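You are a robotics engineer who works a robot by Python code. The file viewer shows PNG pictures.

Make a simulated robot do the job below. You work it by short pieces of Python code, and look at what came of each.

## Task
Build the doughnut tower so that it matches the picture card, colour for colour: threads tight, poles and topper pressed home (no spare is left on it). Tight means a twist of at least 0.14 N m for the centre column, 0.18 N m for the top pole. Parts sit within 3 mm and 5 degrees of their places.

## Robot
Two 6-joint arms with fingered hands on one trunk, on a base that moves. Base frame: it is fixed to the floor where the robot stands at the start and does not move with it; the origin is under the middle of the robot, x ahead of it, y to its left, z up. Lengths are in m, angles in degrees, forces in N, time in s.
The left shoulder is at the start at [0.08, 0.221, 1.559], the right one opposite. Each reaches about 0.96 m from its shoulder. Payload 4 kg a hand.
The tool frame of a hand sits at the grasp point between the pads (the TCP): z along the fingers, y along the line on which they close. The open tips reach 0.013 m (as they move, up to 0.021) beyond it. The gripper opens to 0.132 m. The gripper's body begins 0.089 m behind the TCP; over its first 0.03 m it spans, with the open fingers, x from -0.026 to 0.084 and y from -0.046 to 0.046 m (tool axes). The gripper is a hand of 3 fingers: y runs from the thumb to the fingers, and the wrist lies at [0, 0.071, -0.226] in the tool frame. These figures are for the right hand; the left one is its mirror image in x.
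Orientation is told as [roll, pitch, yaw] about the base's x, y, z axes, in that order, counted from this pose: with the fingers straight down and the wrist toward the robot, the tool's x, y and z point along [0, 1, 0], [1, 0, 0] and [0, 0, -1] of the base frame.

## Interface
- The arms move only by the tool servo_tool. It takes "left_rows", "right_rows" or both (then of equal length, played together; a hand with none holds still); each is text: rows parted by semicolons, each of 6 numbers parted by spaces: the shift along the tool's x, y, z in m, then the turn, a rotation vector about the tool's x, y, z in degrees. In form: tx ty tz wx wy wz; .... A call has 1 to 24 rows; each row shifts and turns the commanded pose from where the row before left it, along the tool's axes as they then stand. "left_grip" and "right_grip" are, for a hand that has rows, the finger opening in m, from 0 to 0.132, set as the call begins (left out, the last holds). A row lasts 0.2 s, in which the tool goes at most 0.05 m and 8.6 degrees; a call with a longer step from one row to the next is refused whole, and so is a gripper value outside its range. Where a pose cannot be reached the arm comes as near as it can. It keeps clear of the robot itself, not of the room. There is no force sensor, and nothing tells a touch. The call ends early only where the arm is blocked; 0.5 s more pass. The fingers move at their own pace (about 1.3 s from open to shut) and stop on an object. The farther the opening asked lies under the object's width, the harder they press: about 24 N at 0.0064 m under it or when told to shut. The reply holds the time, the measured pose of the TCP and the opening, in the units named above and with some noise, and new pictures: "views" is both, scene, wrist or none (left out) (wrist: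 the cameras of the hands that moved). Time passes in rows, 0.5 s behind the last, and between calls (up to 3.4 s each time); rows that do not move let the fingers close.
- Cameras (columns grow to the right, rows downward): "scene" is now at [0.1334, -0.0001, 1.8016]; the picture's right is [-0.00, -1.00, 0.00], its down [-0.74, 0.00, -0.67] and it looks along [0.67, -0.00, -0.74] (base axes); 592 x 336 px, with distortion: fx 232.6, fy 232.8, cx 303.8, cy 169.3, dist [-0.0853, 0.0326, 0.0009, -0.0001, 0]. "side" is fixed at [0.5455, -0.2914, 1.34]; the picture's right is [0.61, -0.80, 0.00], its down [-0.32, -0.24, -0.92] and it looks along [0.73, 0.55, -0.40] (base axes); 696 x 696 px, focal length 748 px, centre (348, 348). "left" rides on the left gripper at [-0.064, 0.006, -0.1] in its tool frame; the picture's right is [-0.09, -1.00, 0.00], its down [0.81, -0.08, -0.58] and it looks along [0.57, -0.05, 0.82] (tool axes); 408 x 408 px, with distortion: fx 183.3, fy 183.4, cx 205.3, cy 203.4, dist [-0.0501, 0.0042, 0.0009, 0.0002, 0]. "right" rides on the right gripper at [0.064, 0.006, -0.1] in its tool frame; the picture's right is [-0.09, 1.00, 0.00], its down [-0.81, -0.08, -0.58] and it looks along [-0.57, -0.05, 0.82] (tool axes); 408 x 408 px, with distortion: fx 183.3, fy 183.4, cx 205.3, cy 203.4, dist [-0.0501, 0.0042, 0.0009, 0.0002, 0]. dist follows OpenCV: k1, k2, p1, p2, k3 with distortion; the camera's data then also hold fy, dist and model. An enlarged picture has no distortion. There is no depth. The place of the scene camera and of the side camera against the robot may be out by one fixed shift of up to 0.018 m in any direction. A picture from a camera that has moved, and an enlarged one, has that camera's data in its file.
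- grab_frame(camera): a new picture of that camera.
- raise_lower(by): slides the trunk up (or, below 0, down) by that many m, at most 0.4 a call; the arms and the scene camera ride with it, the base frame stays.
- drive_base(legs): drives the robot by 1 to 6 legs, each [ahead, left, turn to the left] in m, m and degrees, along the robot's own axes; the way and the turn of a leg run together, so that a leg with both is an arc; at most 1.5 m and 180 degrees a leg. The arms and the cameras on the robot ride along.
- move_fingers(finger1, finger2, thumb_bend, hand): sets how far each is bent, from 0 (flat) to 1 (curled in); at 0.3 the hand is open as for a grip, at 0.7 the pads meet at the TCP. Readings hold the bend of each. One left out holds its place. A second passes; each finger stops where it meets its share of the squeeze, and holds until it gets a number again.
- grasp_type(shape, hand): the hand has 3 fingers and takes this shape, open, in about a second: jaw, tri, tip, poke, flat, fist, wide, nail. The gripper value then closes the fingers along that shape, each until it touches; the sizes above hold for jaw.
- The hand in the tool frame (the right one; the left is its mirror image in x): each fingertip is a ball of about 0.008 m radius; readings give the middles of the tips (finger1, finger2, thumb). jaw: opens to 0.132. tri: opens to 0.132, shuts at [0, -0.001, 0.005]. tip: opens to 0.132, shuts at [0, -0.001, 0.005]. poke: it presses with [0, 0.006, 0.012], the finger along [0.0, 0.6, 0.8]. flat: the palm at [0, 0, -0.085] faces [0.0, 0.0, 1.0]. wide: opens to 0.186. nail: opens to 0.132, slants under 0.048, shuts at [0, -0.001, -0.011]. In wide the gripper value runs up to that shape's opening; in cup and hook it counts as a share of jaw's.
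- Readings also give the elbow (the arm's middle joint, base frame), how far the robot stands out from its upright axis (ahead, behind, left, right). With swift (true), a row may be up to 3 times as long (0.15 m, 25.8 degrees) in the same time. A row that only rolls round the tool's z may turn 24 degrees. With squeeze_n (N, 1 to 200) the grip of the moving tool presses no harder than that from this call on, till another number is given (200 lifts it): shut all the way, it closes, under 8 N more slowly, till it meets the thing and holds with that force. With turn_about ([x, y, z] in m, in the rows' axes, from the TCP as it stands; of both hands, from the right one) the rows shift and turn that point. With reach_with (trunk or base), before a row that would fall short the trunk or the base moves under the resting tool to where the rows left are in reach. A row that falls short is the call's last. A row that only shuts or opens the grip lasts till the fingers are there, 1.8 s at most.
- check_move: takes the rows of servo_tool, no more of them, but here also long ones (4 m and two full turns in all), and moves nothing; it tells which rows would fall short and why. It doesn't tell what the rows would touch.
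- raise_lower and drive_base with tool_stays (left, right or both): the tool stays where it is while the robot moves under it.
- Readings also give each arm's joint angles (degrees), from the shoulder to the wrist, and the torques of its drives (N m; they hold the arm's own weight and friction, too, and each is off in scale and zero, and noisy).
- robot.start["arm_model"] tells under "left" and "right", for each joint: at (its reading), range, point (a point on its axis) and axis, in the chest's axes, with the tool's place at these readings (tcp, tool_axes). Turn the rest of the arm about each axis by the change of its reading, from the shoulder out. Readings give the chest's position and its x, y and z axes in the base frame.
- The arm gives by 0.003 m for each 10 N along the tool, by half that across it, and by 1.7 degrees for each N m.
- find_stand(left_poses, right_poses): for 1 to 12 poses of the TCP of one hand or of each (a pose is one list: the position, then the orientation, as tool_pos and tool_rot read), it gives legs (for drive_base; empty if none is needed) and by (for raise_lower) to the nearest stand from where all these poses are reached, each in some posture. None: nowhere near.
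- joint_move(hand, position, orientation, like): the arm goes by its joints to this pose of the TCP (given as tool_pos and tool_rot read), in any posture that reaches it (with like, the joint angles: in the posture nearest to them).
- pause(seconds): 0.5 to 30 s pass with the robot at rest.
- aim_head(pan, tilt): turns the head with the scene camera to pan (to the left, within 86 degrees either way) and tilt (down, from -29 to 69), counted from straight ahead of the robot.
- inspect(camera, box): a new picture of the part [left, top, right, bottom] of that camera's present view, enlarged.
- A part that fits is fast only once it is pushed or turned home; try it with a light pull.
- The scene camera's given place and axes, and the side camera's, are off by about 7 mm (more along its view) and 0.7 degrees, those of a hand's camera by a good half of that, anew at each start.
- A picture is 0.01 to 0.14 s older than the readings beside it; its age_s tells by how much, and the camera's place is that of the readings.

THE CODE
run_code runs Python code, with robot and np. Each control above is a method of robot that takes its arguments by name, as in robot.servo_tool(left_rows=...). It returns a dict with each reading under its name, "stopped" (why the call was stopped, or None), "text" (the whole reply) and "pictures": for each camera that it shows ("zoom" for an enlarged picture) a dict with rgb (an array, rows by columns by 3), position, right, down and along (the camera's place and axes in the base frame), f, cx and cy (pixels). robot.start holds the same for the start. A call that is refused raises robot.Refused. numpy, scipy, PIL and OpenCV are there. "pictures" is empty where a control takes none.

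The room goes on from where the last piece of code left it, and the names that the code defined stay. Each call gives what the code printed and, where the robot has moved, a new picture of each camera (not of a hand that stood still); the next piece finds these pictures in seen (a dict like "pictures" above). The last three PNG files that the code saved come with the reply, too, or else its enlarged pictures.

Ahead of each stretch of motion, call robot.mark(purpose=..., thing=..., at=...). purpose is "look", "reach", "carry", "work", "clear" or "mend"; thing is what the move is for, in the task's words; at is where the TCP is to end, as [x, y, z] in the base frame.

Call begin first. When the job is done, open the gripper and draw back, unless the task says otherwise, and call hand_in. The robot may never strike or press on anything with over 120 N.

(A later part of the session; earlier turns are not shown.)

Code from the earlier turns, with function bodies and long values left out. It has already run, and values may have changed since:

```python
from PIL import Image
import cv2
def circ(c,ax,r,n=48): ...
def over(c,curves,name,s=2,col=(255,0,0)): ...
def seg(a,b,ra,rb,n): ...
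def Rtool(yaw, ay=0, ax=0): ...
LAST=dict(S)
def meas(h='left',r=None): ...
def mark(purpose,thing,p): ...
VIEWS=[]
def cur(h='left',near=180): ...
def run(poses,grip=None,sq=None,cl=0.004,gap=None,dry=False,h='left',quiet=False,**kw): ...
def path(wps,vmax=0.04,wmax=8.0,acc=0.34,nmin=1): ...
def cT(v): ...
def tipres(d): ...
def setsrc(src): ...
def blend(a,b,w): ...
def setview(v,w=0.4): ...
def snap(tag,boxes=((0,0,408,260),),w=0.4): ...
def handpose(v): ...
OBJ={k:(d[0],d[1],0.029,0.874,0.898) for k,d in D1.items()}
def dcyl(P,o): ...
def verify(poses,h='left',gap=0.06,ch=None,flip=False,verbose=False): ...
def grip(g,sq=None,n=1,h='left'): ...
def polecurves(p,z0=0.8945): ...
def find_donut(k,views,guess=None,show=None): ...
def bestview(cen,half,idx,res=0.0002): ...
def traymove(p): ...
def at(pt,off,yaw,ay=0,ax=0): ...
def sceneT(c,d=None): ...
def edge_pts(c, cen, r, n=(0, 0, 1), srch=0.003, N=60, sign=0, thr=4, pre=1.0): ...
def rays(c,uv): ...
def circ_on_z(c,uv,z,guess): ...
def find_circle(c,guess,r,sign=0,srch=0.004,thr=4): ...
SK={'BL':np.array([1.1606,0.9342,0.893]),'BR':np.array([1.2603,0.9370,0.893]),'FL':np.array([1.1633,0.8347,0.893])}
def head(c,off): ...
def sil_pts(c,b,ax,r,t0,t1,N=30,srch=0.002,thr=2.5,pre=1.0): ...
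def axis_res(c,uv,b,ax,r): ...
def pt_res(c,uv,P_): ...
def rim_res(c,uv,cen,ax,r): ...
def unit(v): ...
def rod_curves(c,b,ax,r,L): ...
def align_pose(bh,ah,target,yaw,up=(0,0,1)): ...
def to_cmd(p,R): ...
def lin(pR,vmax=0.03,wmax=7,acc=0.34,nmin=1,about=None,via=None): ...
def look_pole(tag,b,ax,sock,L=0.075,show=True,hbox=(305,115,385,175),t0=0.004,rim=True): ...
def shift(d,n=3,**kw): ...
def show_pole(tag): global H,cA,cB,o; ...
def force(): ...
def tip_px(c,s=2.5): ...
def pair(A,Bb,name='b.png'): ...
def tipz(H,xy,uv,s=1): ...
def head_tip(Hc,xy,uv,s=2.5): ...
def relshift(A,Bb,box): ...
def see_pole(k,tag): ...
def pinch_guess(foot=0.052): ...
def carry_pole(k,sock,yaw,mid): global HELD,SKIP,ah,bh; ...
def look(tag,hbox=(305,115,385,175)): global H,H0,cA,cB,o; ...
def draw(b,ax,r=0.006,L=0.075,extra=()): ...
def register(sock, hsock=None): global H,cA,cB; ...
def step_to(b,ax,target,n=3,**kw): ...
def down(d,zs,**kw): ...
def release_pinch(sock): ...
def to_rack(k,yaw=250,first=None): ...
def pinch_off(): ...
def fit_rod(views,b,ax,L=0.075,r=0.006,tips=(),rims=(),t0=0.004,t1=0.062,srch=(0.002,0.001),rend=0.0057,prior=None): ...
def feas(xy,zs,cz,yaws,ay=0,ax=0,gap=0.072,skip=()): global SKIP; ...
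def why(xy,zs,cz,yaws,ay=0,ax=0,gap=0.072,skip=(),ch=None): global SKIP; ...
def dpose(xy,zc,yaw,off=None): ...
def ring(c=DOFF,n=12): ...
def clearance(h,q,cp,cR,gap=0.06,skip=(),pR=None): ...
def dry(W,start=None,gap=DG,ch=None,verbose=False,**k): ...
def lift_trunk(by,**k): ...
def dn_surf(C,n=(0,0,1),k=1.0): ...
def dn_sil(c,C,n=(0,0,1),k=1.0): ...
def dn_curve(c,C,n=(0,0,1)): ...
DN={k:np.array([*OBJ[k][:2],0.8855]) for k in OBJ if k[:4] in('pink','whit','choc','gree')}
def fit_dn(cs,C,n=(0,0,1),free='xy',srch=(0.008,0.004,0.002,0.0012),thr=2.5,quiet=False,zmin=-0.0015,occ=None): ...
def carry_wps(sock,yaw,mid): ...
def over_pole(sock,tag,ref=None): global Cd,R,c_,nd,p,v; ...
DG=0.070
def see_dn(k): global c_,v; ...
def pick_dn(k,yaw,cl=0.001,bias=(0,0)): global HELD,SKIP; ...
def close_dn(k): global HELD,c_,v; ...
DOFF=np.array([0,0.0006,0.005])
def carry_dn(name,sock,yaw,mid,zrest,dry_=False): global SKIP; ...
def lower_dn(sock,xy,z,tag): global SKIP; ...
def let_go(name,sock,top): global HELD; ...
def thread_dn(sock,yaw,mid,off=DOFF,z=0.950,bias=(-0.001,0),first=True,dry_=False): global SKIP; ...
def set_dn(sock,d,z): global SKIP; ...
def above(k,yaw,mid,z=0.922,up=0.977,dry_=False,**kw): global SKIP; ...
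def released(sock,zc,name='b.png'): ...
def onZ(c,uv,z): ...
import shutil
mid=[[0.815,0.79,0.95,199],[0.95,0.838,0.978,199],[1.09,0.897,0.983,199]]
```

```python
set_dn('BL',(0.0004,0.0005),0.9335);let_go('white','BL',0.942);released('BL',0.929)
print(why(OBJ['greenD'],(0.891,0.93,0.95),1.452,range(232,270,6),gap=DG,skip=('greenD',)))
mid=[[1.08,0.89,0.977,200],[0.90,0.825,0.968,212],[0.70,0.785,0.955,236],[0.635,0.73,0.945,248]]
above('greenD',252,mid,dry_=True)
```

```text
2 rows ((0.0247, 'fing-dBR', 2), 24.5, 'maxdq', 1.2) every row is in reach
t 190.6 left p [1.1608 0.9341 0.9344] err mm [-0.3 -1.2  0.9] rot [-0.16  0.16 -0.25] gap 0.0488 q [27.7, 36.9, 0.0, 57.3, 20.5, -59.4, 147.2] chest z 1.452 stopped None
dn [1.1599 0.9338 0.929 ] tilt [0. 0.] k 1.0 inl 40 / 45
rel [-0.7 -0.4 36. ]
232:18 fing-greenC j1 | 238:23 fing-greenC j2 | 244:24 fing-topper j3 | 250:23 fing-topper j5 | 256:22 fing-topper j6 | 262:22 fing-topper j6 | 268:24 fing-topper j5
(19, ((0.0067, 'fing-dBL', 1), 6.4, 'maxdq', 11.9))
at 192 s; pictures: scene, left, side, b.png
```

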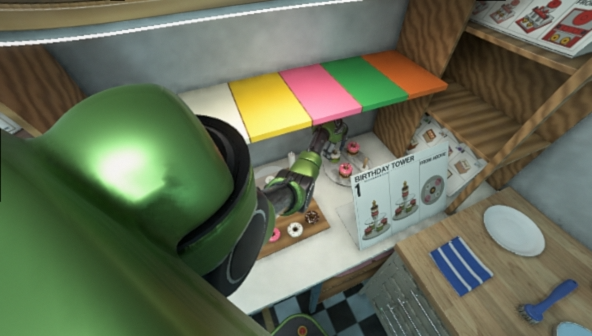

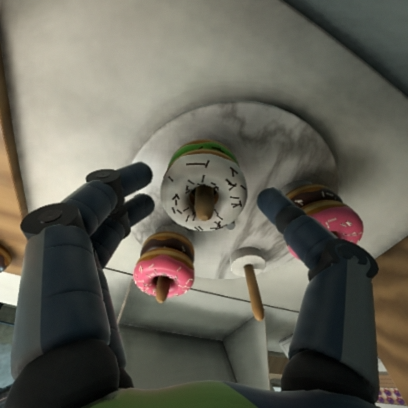

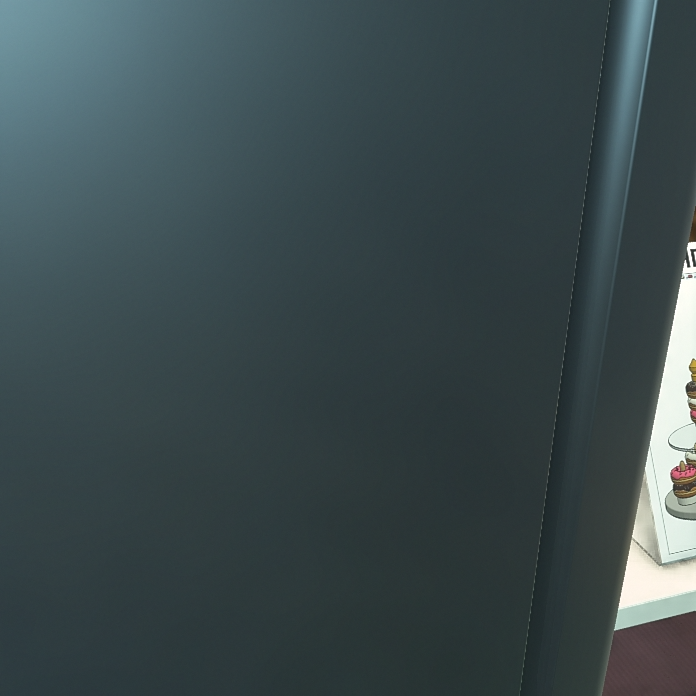

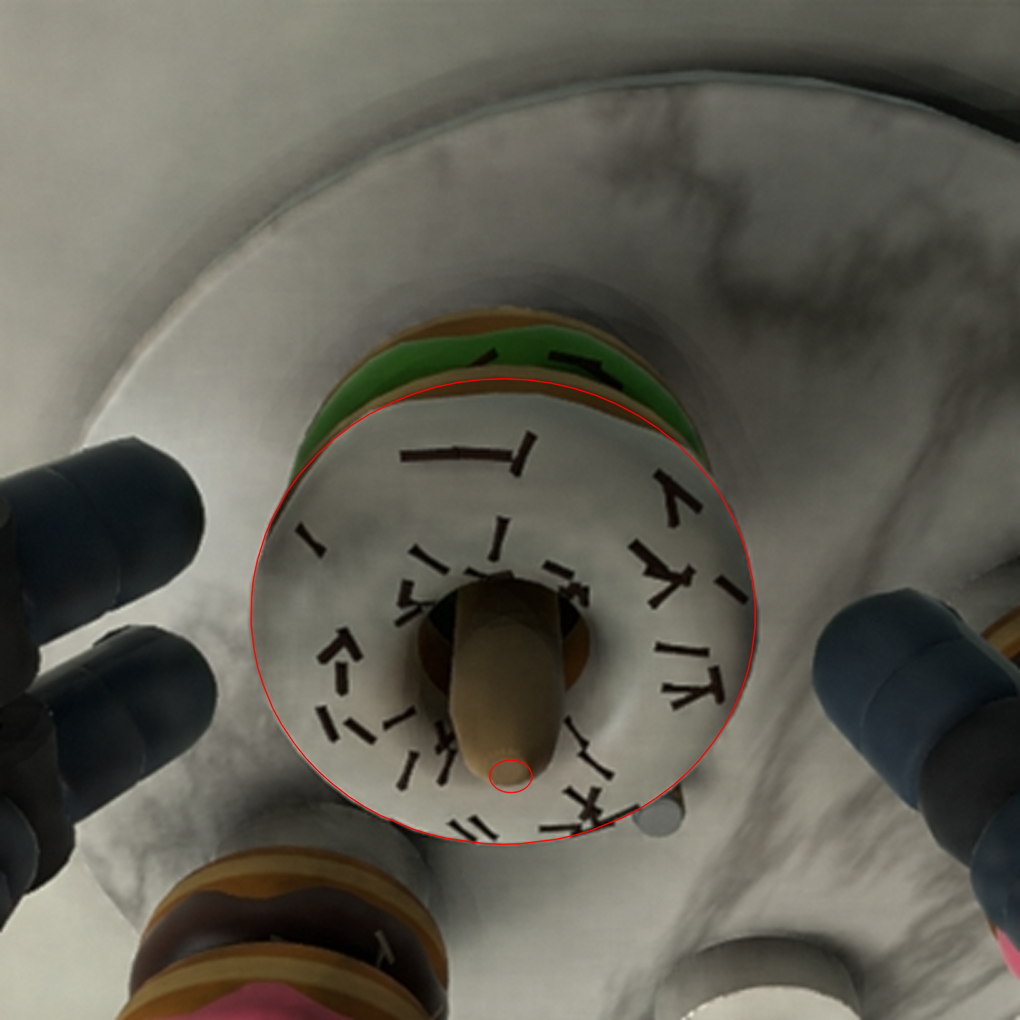

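```python
g=dpose(DN['greenD'],0.8855,252);SKIP={'greenD'};verify([(np.array(g[:3])+[0,0,z],Rtool(252)) for z in(0,0.03,0.05)],gap=DG,verbose=True)
above('greenD',252,mid)
```

```text
1 [0.6227 0.6751 0.8905] [101. -36.   0. 131.  31. -68. 128.] 0.022 fing-topper
2 [0.6227 0.6751 0.9205] [101. -36.   0. 136.  30. -73. 130.] 0.031 fing-topper
3 [0.6227 0.6751 0.9405] [101. -36.   0. 139.  29. -76. 132.] 0.038 fing-topper
19 rows ((0.0067, 'fing-dBL', 1), 6.4, 'maxdq', 11.9) every row is in reach
t 196.8 left p [0.622  0.6732 0.9215] err mm [-0.7 -1.8 -0.5] rot [ 0.13 -0.25  0.25] gap 0.0687 q [103.0, -35.7, 0.0, 135.7, 31.0, -74.1, 128.5] chest z 1.452 stopped None
dn [0.6237 0.6755 0.8865] tilt [0. 0.] k 1.0 inl 42 / 46
moved mm [1.2 1.  0. ]
at 197 s; pictures: scene, left, side, a.png
```

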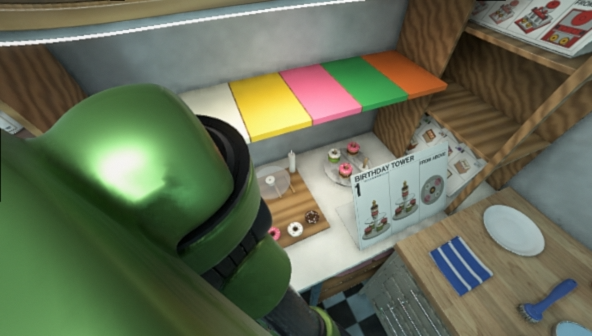

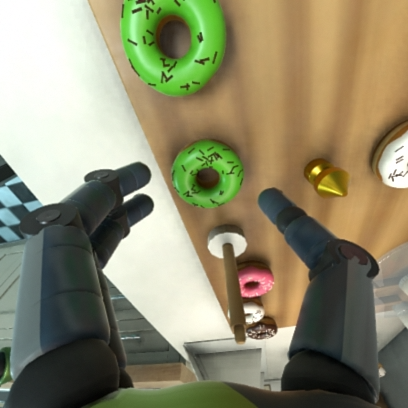

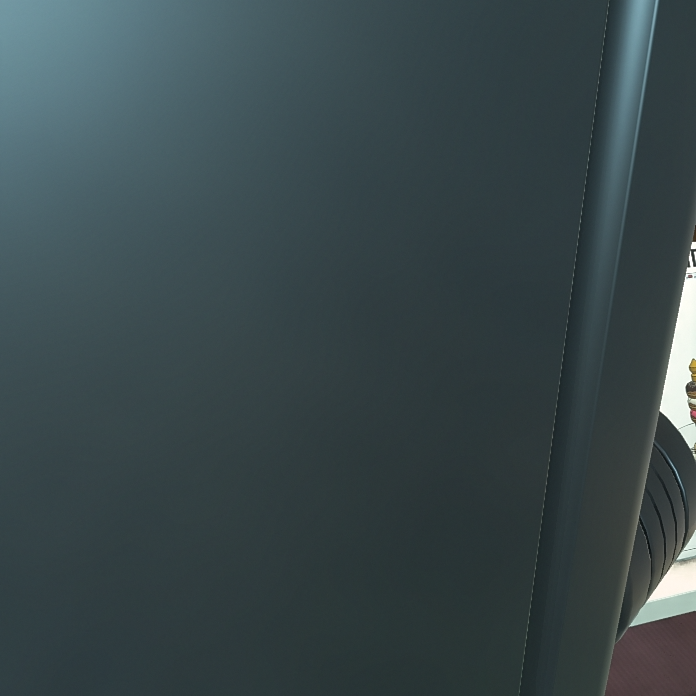

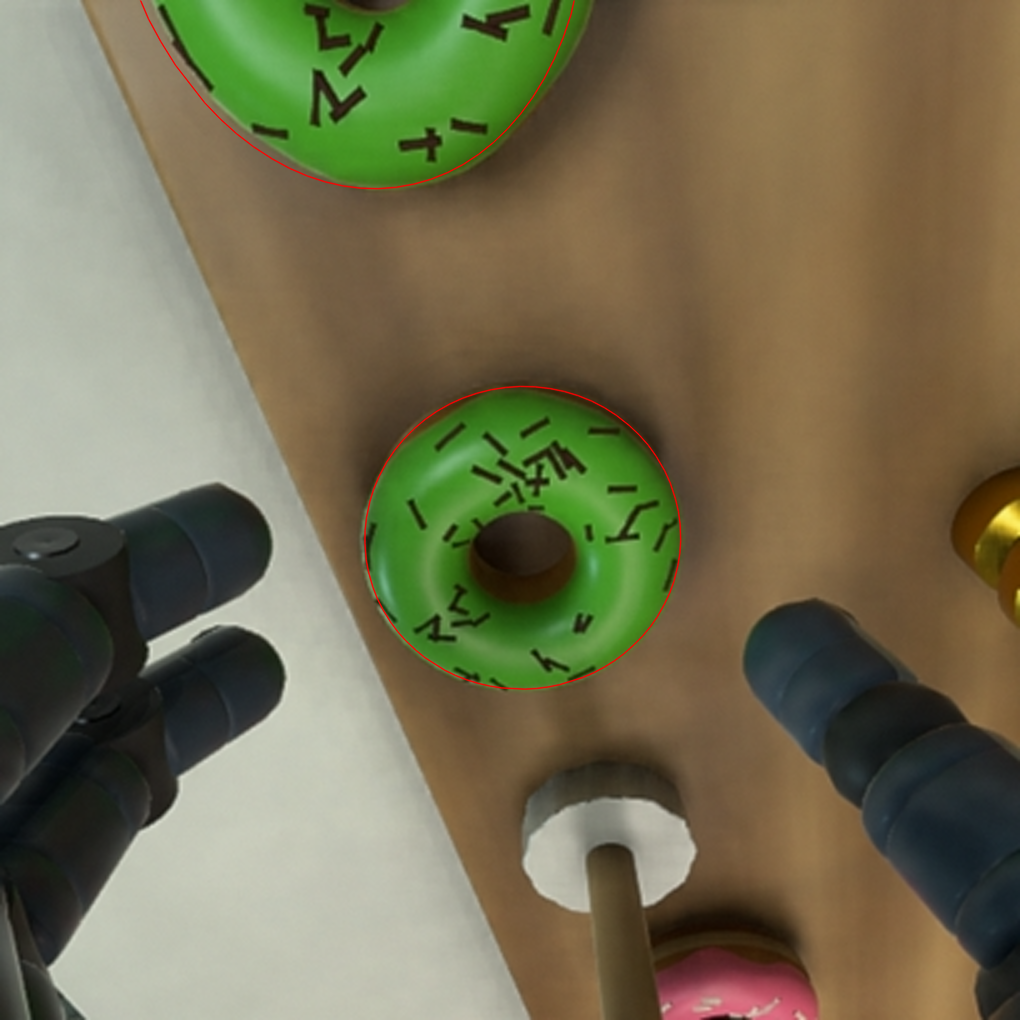

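```python
vz=snap('tp',((170,215,300,350),(280,130,370,220)),w=0.2);cz_=cT(vz[0]);ct_=cT(vz[1])
k0=find_circle(cz_,[*OBJ['knob'][:2],0.887],0.0205,-1,0.003);print(k0)
over(cz_,[circ([*k0[:2],z],(0,0,1),r) for z,r in((0.874,0.0205),(0.887,0.0205),(0.965,0.006),(0.976,0.004))],'b.png',2.5)
over(ct_,[circ([*OBJ['topper'][:2],z],(0,0,1),r) for z,r in((0.874,0.011),(0.884,0.011),(0.897,0.0123),(0.9025,0.0123),(0.916,0.002))],'c.png',2.5)
pick_dn('greenD',252);close_dn('greenD');zg=meas()[0][2]
print(why(SK['FR'],(0.91,0.934,0.982),1.452,range(160,200,5),gap=DG,skip=('sockFR','marble','poleFR')))
```

```text
[ 0.7092  0.6782  0.887   0.0204 34.    ]
4 rows ((0.0059, 'fing-greenD', 3), 7.0, 'maxdq', 1.8) every row is in reach
t 197.9 left p [0.6231 0.6756 0.8911] err mm [-1.2 -1.5  0.6] rot [ 0.13 -0.25  0.25] gap 0.0687 q [102.1, -35.5, 0.0, 130.5, 31.5, -69.3, 126.6] chest z 1.452 stopped None
t 199.3 left p [0.6231 0.6754 0.8913] err mm [-1.2 -1.8  0.8] rot [ 0.16 -0.16  0.25] gap 0.0501 q [102.1, -35.5, 0.0, 130.5, 31.5, -69.3, 126.5] chest z 1.452 stopped None
tips [[-0.0123, 0.0327, 0.0047], [0.0124, 0.0342, 0.0065], [-0.0009, -0.0339, 0.0038]] [0.55, 0.54, 0.55]
close time 1.4000000000000057
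160:6 fing-dFL j3 | 165:5 fing-dFL j12 | 170:5 fing-dFL j16 | 175:6 fing-dFL j20 | 180:7 fing-dFL j22 | 185:6 fing-dFL j24 | 190:5 fing-dFL j19 | 195:5 fing-dFL j13
at 199 s; pictures: scene, left, side, b.png, c.png, a.png
```

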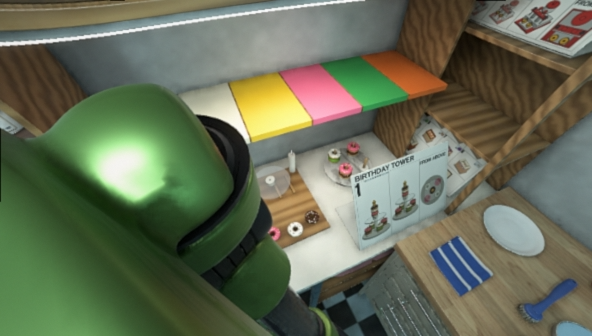

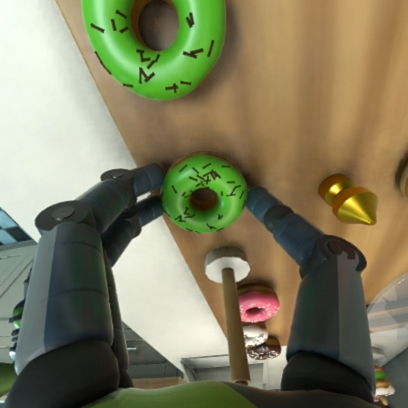

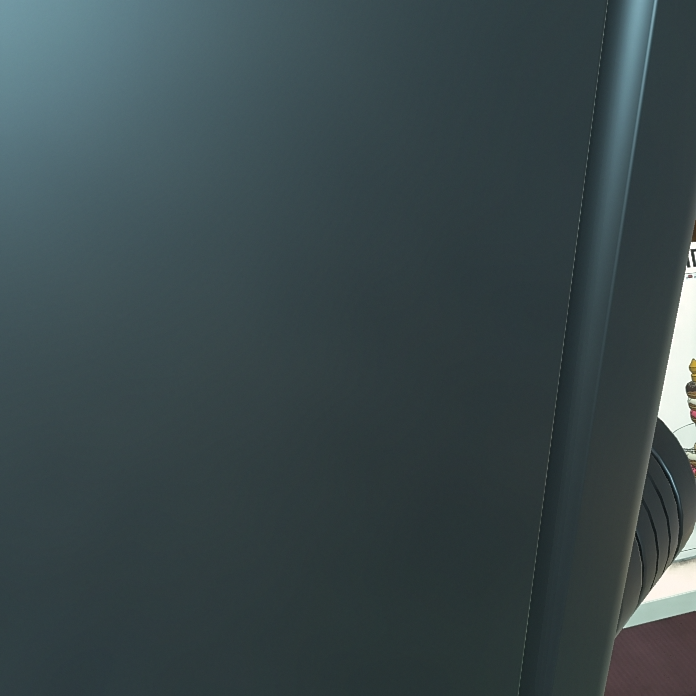

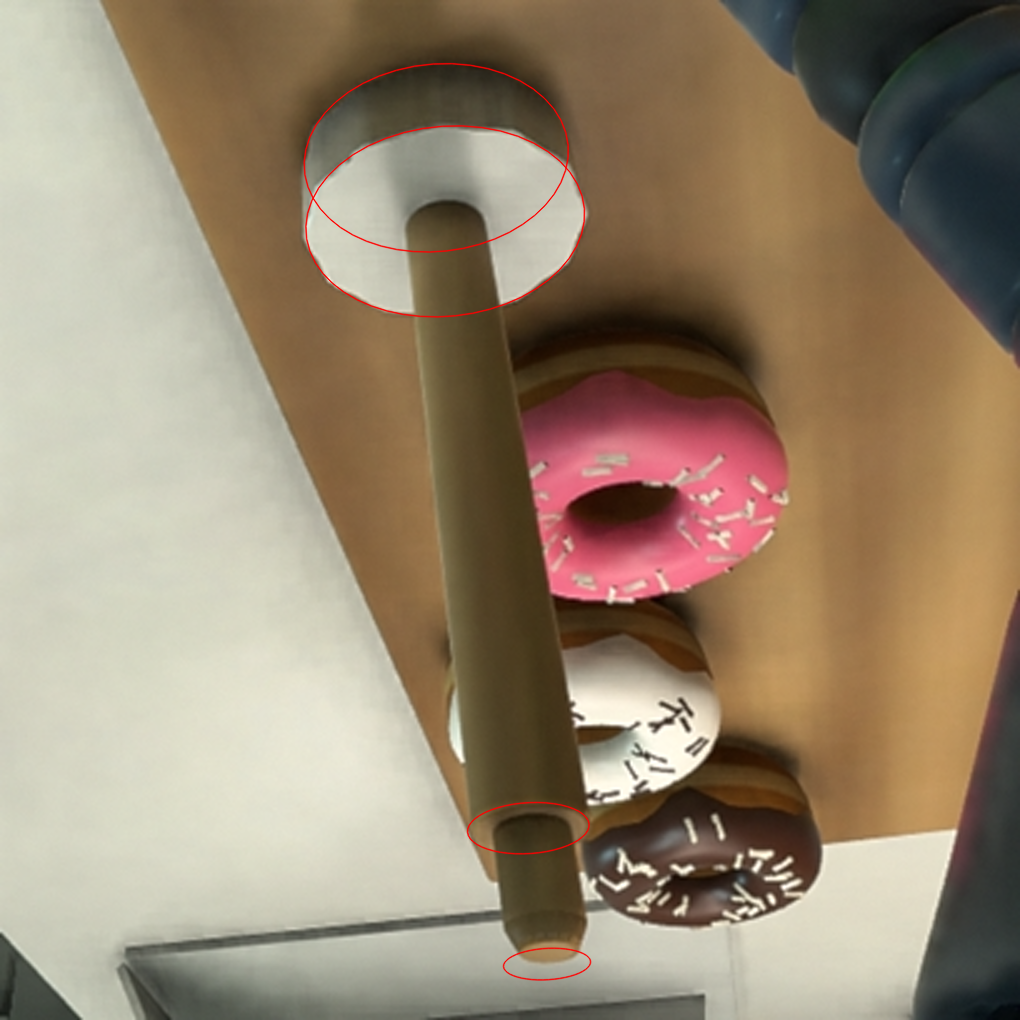

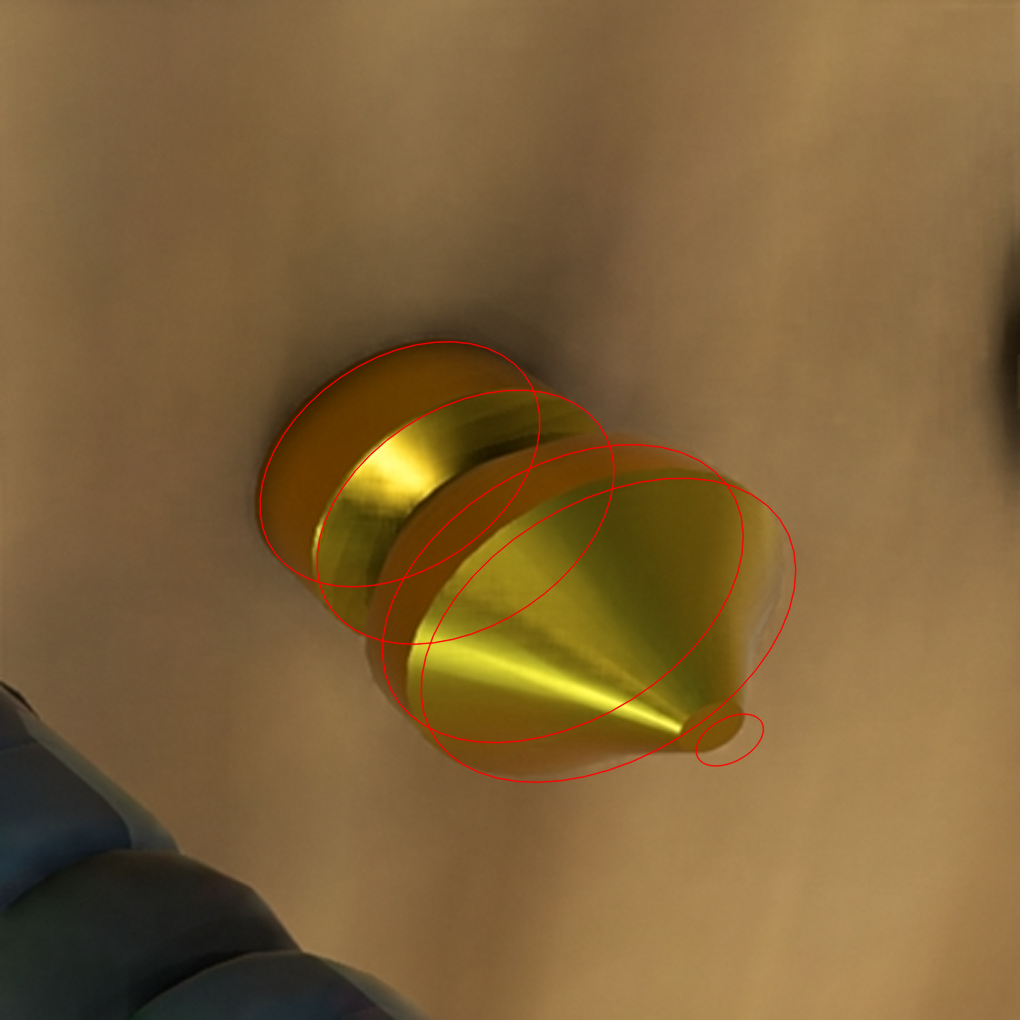

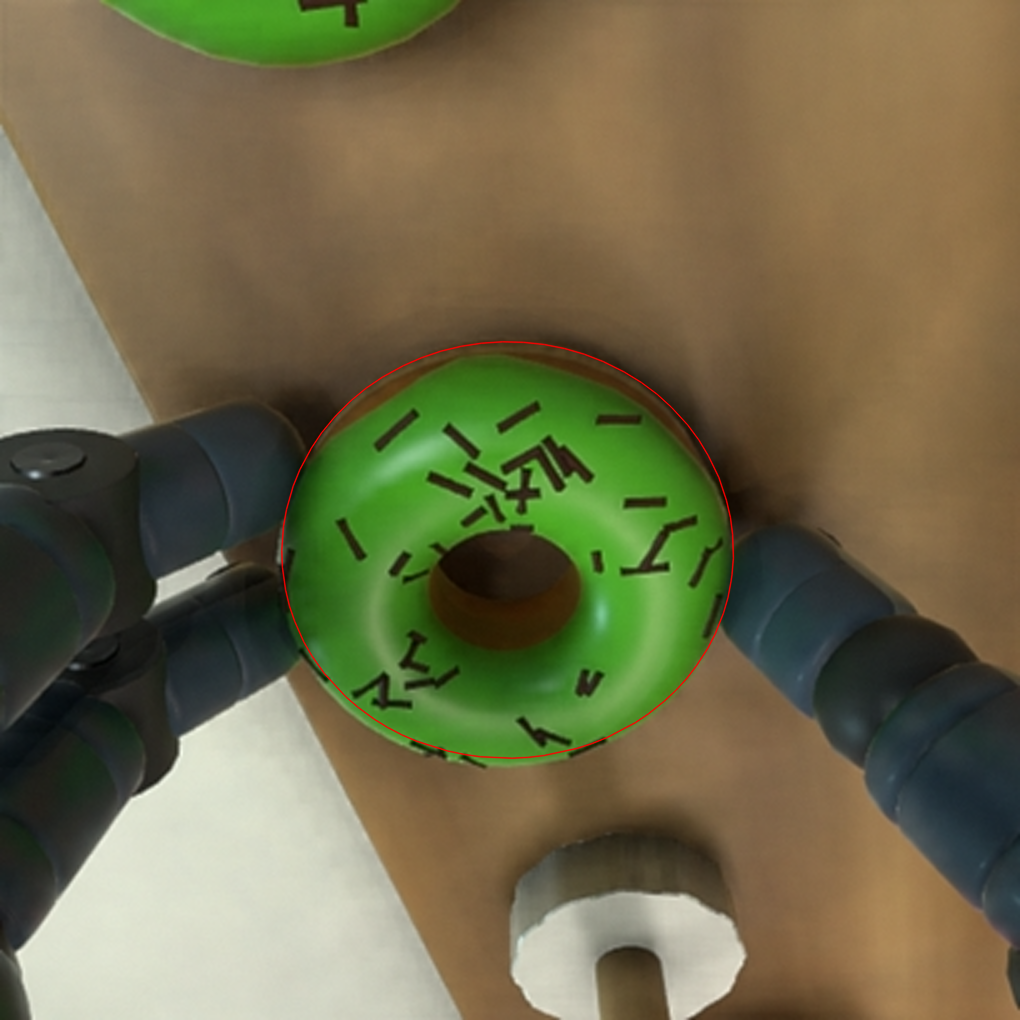

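```python
vw=snap('fing50',((0,120,408,408),),w=0)[0]
Image.fromarray(cv2.resize(np.asarray(vw['rgb']).astype(np.uint8),None,fx=3,fy=3,interpolation=cv2.INTER_CUBIC)).save('a.png')
v70=[x for x in VIEWS if x['tag']=='pinkBw'][0]
Image.fromarray(cv2.resize(np.asarray(v70['rgb']).astype(np.uint8),None,fx=3,fy=3,interpolation=cv2.INTER_CUBIC)).save('b.png')
print(vw['tips'],v70['tips'])
```

```text
[[-0.0123  0.0327  0.0047]
 [ 0.0124  0.0342  0.0065]
 [-0.0009 -0.0339  0.0038]] [[-0.0127  0.0427  0.006 ]
 [ 0.0123  0.0435  0.0047]
 [ 0.0001 -0.0441  0.0044]]
at 199 s; pictures: a.png, b.png
```

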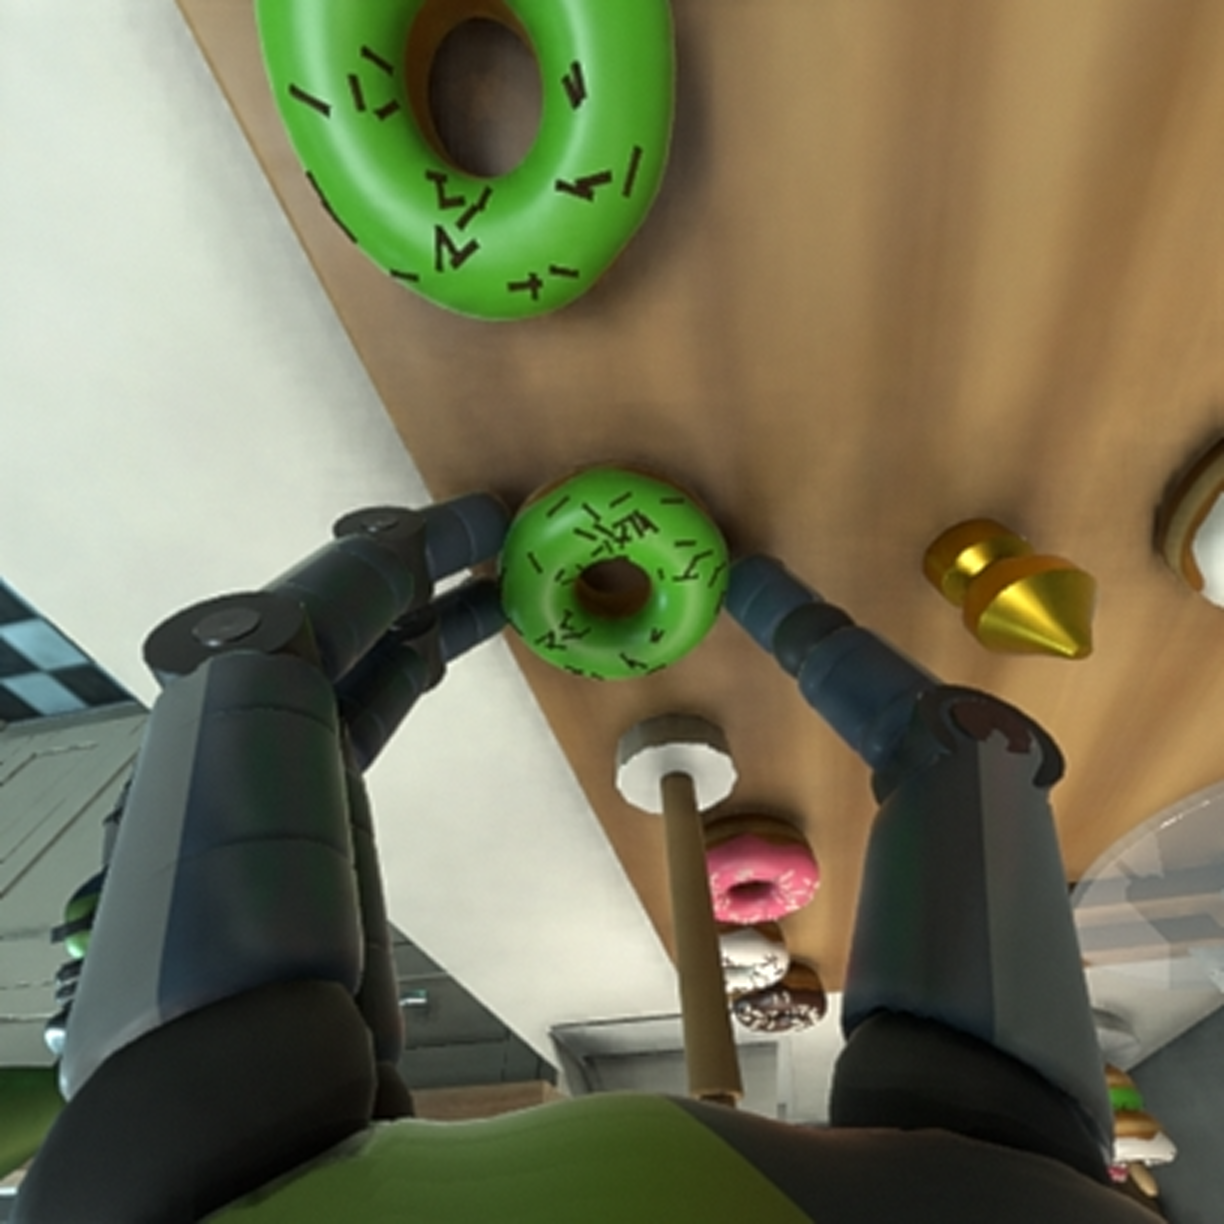

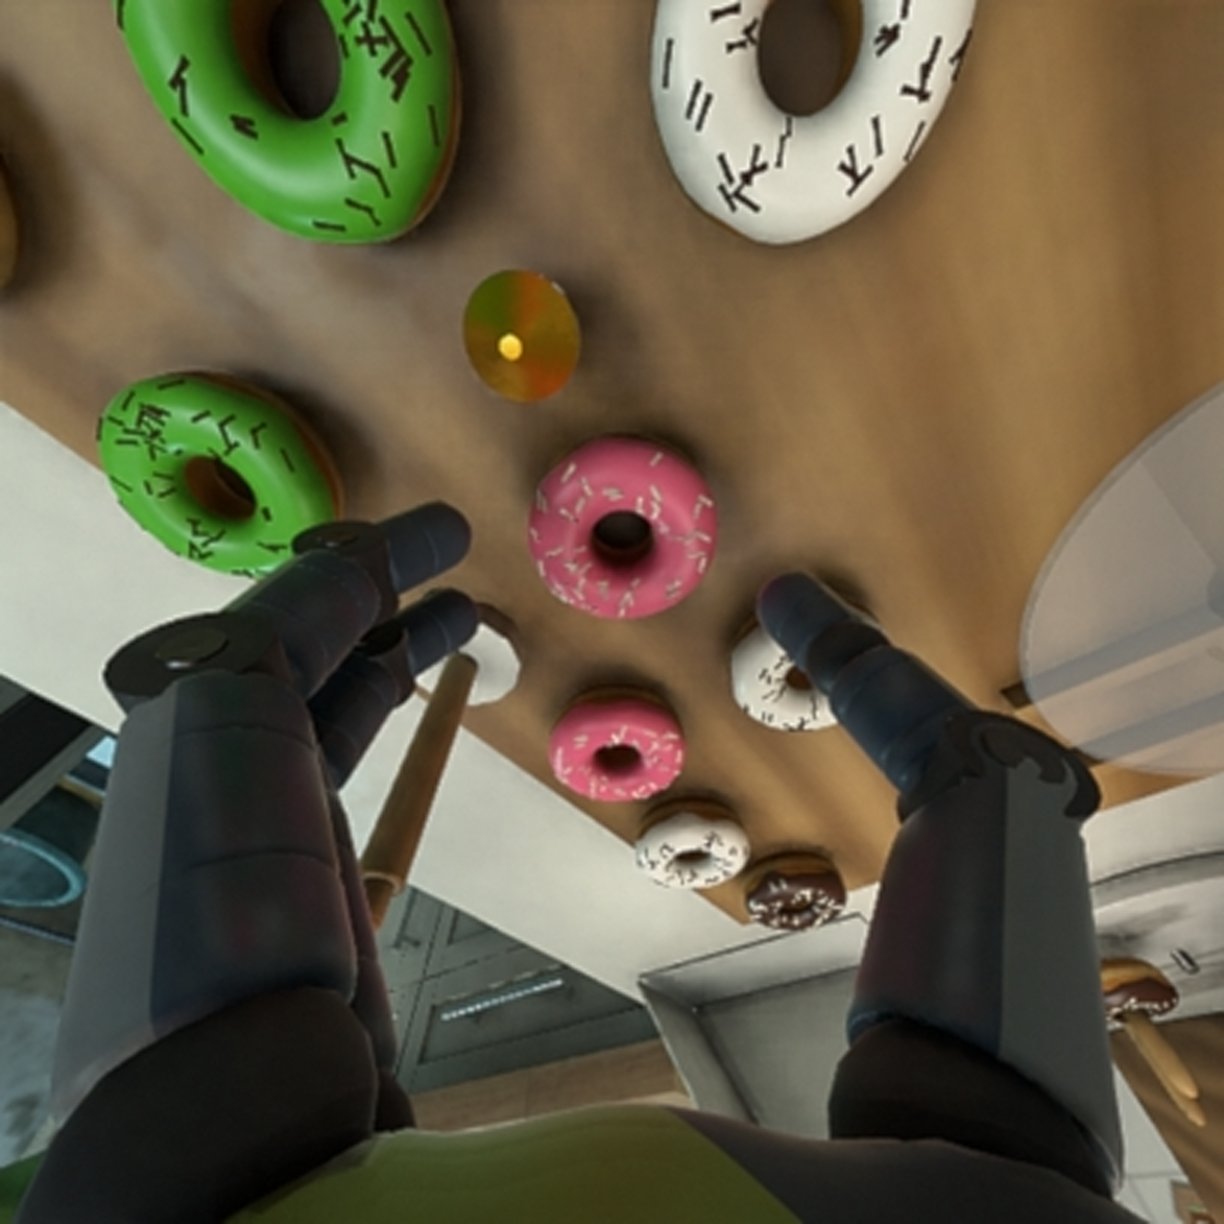

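```python
def tool_on_x(view,uv,x):
    c=cT(view);p,R=view['pose'];d=R.T@rays(c,np.array([uv],float))[0];o_=R.T@(c['position']-p);return (o_+d*(x-o_[0])/d[0])
for nm,vv,P_ in(('g50',vw,{'dip':(377,522),'dip_out':(333,527),'pip':(228,625),'pip_out':(143,655),'tpip':(992,728),'tpip_out':(1063,770)}),('g70',v70,{'dip':(335,537),'dip_out':(292,543),'pip':(190,648),'pip_out':(104,675),'tpip':(1027,755),'tpip_out':(1100,798)})):
    for k,uv in P_.items(): print(nm,k,(tool_on_x(vv,np.array(uv)/3,-0.0105 if k[0]=='t' else -0.0222)*1000).round(1))
vp=[x for x in VIEWS if x['tag']=='FL8'][1];print(vp['tips'])
for k,uv,x in(('f1 dip',(47,510),-0.0222),('f2 dip',(202,752),0.002),('f2 dip out',(108,768),0.002)): print(k,(tool_on_x(vp,np.array(uv)/2.5,x)*1000).round(1))
```

```text
g50 dip [-22.2  46.  -18. ]
g50 dip_out [-22.2  52.3 -21.1]
g50 pip [-22.2  52.5 -49.3]
g50 pip_out [-22.2  58.1 -55.6]
g50 tpip [-10.5 -57.4 -48.5]
g50 tpip_out [-10.5 -63.2 -55.7]
g70 dip [-22.2  53.1 -19.4]
g70 dip_out [-22.2  58.8 -22.8]
g70 pip [-22.2  56.  -51.5]
g70 pip_out [-22.2  61.7 -57. ]
g70 tpip [-10.5 -61.8 -50.8]
g70 tpip_out [-10.5 -67.4 -58. ]
[[-0.0117  0.023   0.0056]
 [ 0.0124  0.011   0.0038]
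 [-0.0005 -0.0115  0.0029]]
f1 dip [-22.2  37.1 -16. ]
f2 dip [  2.   27.6 -13. ]
f2 dip out [  2.   35.  -16.1]
at 199 s; pictures: none, as the robot has not moved
```

```python
def hand_spheres(h,gap=0.06):
    sx=-1 if h=='left' else 1
    w=np.array([0,0.0707,-0.2256]);a=np.array([0,-0.643,0.766]);H={}
    H['neck']=np.vstack([seg(w+a*0.03,w+a*0.05,0.04,0.04,2),seg(w+a*0.08,w+a*0.11,0.035,0.036,2)])
    H['palm']=np.vstack([seg([0,-0.018,-0.117],[0,0.018,-0.117],0.029,0.029,3),[[0,0,-0.13,0.04]]])
    H['cam']=np.array([[sx*0.068,0.006,-0.108,0.021],[sx*0.045,0.006,-0.115,0.018]])
    f=[];ty=gap/2+0.008
    dy=ty+max(0.0168-0.19*(ty-0.011),0.002);dz=-0.013-0.2*min(ty-0.011,0.045);py=0.0525+0.36*(ty-0.033);pz=-0.0493-0.2*(ty-0.033)
    for x,s in((0.012,1),(-0.012,1),(0,-1)):
        e=0.003*(s<0);pip=[x,s*(py+e),pz];dip=[x,s*(dy+e*0.5),dz]
        f+=[seg([x,s*0.028,-0.092],pip,0.012,0.0105,5),seg(pip,dip,0.0105,0.009,4)[1:],seg(dip,[x,s*ty,0.005],0.009,0.008,4)[1:]]
    H['fing']=np.vstack(f)
    return H
print(why(SK['FR'],(0.91,0.934,0.982),1.452,range(165,200,5),gap=0.066,skip=('sockFR','marble','poleFR')))
mid=[[0.628,0.70,0.942,251],[0.66,0.765,0.956,243],[0.80,0.805,0.968,222],[1.0,0.82,0.98,195],[1.16,0.83,0.985,182],[1.235,0.836,0.984,180]]
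thread_dn('FR',180,mid,off=np.array([0,0.0008,0.005]),bias=(-0.0005,0),dry_=True)
```

```text
165:7 fing-dFL j12 | 170:6 fing-dFL j16 | 175:7 fing-dFL j20 | 180:8 fing-dFL j22 | 185:8 fing-dFL j24 | 190:7 fing-dFL j19 | 195:6 fing-dFL j13
21 ((0.0106, 'held-poleFR', 20), 7.4, 'maxdq', 10.2)
at 199 s; pictures: none, as the robot has not moved
```

```python
mark('carry','green doughnut',dpose(SK['FR'],0.9055,180)[:3])
def thread_dn(sock,yaw,mid,off=DOFF,z=0.950,bias=(-0.001,0),first=True,dry_=False):
    global SKIP
    c=cur(near=200);h=dpose(SK[sock][:2]+np.array(bias),0.975,yaw,off)
    W=([[c[0],c[1],0.915,c[3]]] if first else [])+mid+[h];SKIP=set()
    PS=path(W)
    if len(PS)>20: PS=path(W,vmax=0.045)
    v_=verify(PS,gap=0.05);p,R=PS[-1];dz=p[2]-z
    print(len(PS),v_);assert v_[0][0]>0.003
    PS+= [(p-[0,0,d],R) for d in(0.002,0.008,0.008+(dz-0.008)*0.6,dz)];SKIP={'pole'+sock}
    if dry_: return
    run(PS,gap=0.05,cl=0.003);over_pole(sock,'thread'+sock)
thread_dn('FR',180,mid,off=np.array([0,0.0008,0.005]),bias=(-0.0005,0))
```

```text
19 ((0.0108, 'held-poleFR', 18), 7.4, 'maxdq', 11.1)
23 rows ((0.013, 'held-poleFL', 16), 7.4, 'maxdq', 11.1) every row is in reach
t 205.1 left p [1.2616 0.8354 0.9489] err mm [-1.7 -2.1 -1.1] rot [0.2  0.1  0.05] gap 0.0485 q [16.2, 42.2, 0.0, 50.5, 25.0, -60.7, 138.6] chest z 1.452 stopped None
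dn [1.2591 0.8349 0.9439] tilt [ 0.1 -0.2] k 1.0 inl 25 / 33
in hand [0.0005 0.0025 0.005 ] gap 0.0485
BL [-0.2 -3.9] 0.022 9.0
BR [-0.6 -1.7] 0.0224 11.0
FL [-0.7  1. ] 0.0211 19.0
FR [ 2.2 -0.3] 0.0211 23.0
dn - pole [-3.9 -2.6 50.9]
at 205 s; pictures: scene, left, side, a.png
```

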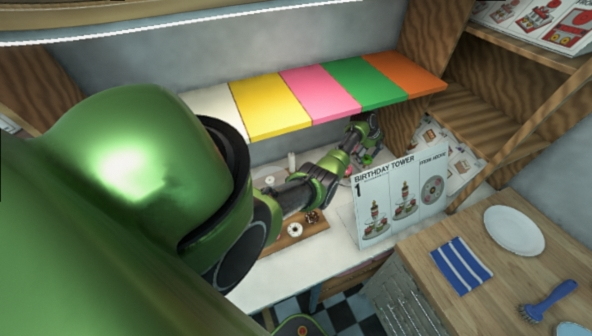

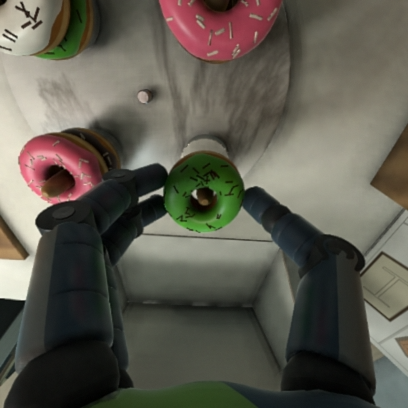

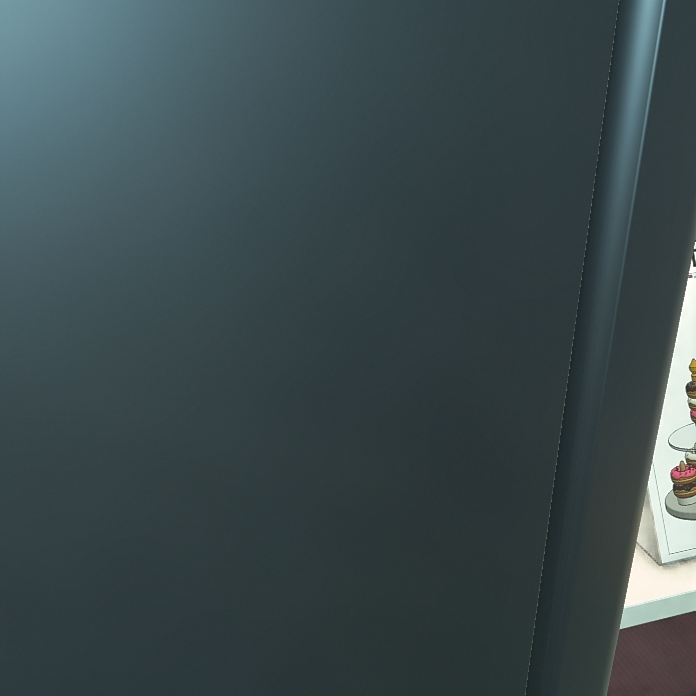

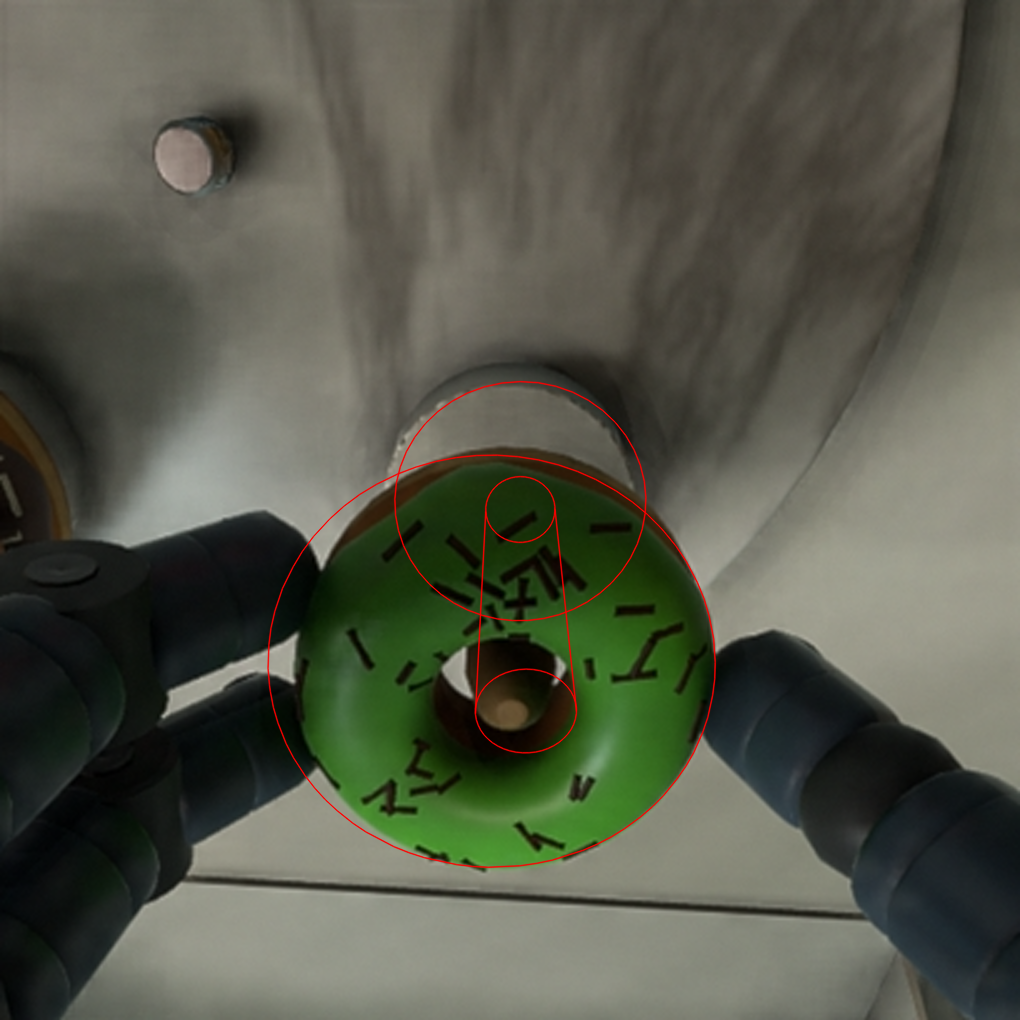

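```python
DG=0.067
set_dn('FR',(0.0008,0.001),0.9105);let_go('green','FR',0.918);released('FR',0.9055)
print(why(OBJ['whiteA'],(0.891,0.93,0.96),1.452,range(205,250,6),gap=DG,skip=('whiteA',)))
mid=[[1.22,0.836,0.982,181],[1.12,0.832,0.982,184],[0.92,0.835,0.968,201],[0.70,0.843,0.948,219]]
above('whiteA',223,mid,dry_=True);above('whiteA',223,mid)
```

```text
4 rows ((0.0134, 'fing-dFL', 4), 22.1, 'maxdq', 4.3) every row is in reach
t 206.3 left p [1.2645 0.8371 0.9099] err mm [ 0.4 -1.4 -0.6] rot [0.2  0.1  0.05] gap 0.0485 q [16.3, 44.4, 0.0, 39.7, 27.6, -53.0, 134.0] chest z 1.452 stopped None
dn [1.2621 0.8388 0.9055] tilt [0. 0.] k 1.0 inl 37 / 42
rel [-0.9  1.3 12.5]
205:0 fing-pinkA j11 | 211:3 fing-pinkA j14 | 217:8 fing-pinkA j18 | 223:13 fing-pinkA j20 | 229:17 fing-topper j21 | 235:11 fing-topper j22 | 241:6 fing-topper j22 | 247:1 fing-topper j23
(20, ((0.0049, 'fing-dFR', 1), 20.5, 'maxdq', 11.3))
20 rows ((0.0049, 'fing-dFR', 1), 20.5, 'maxdq', 11.3) every row is in reach
t 212.7 left p [0.6407 0.8412 0.9214] err mm [-0.5 -0.7 -0.6] rot [-0.15 -0.14 -0.25] gap 0.066 q [87.5, -6.3, 0.0, 114.7, 35.3, -88.6, 121.8] chest z 1.451 stopped None
dn [0.6429 0.8401 0.8865] tilt [0. 0.] k 1.0 inl 38 / 44
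moved mm [ 2.1 -1.4  0. ]
at 213 s; pictures: scene, left, side, b.png, a.png
```

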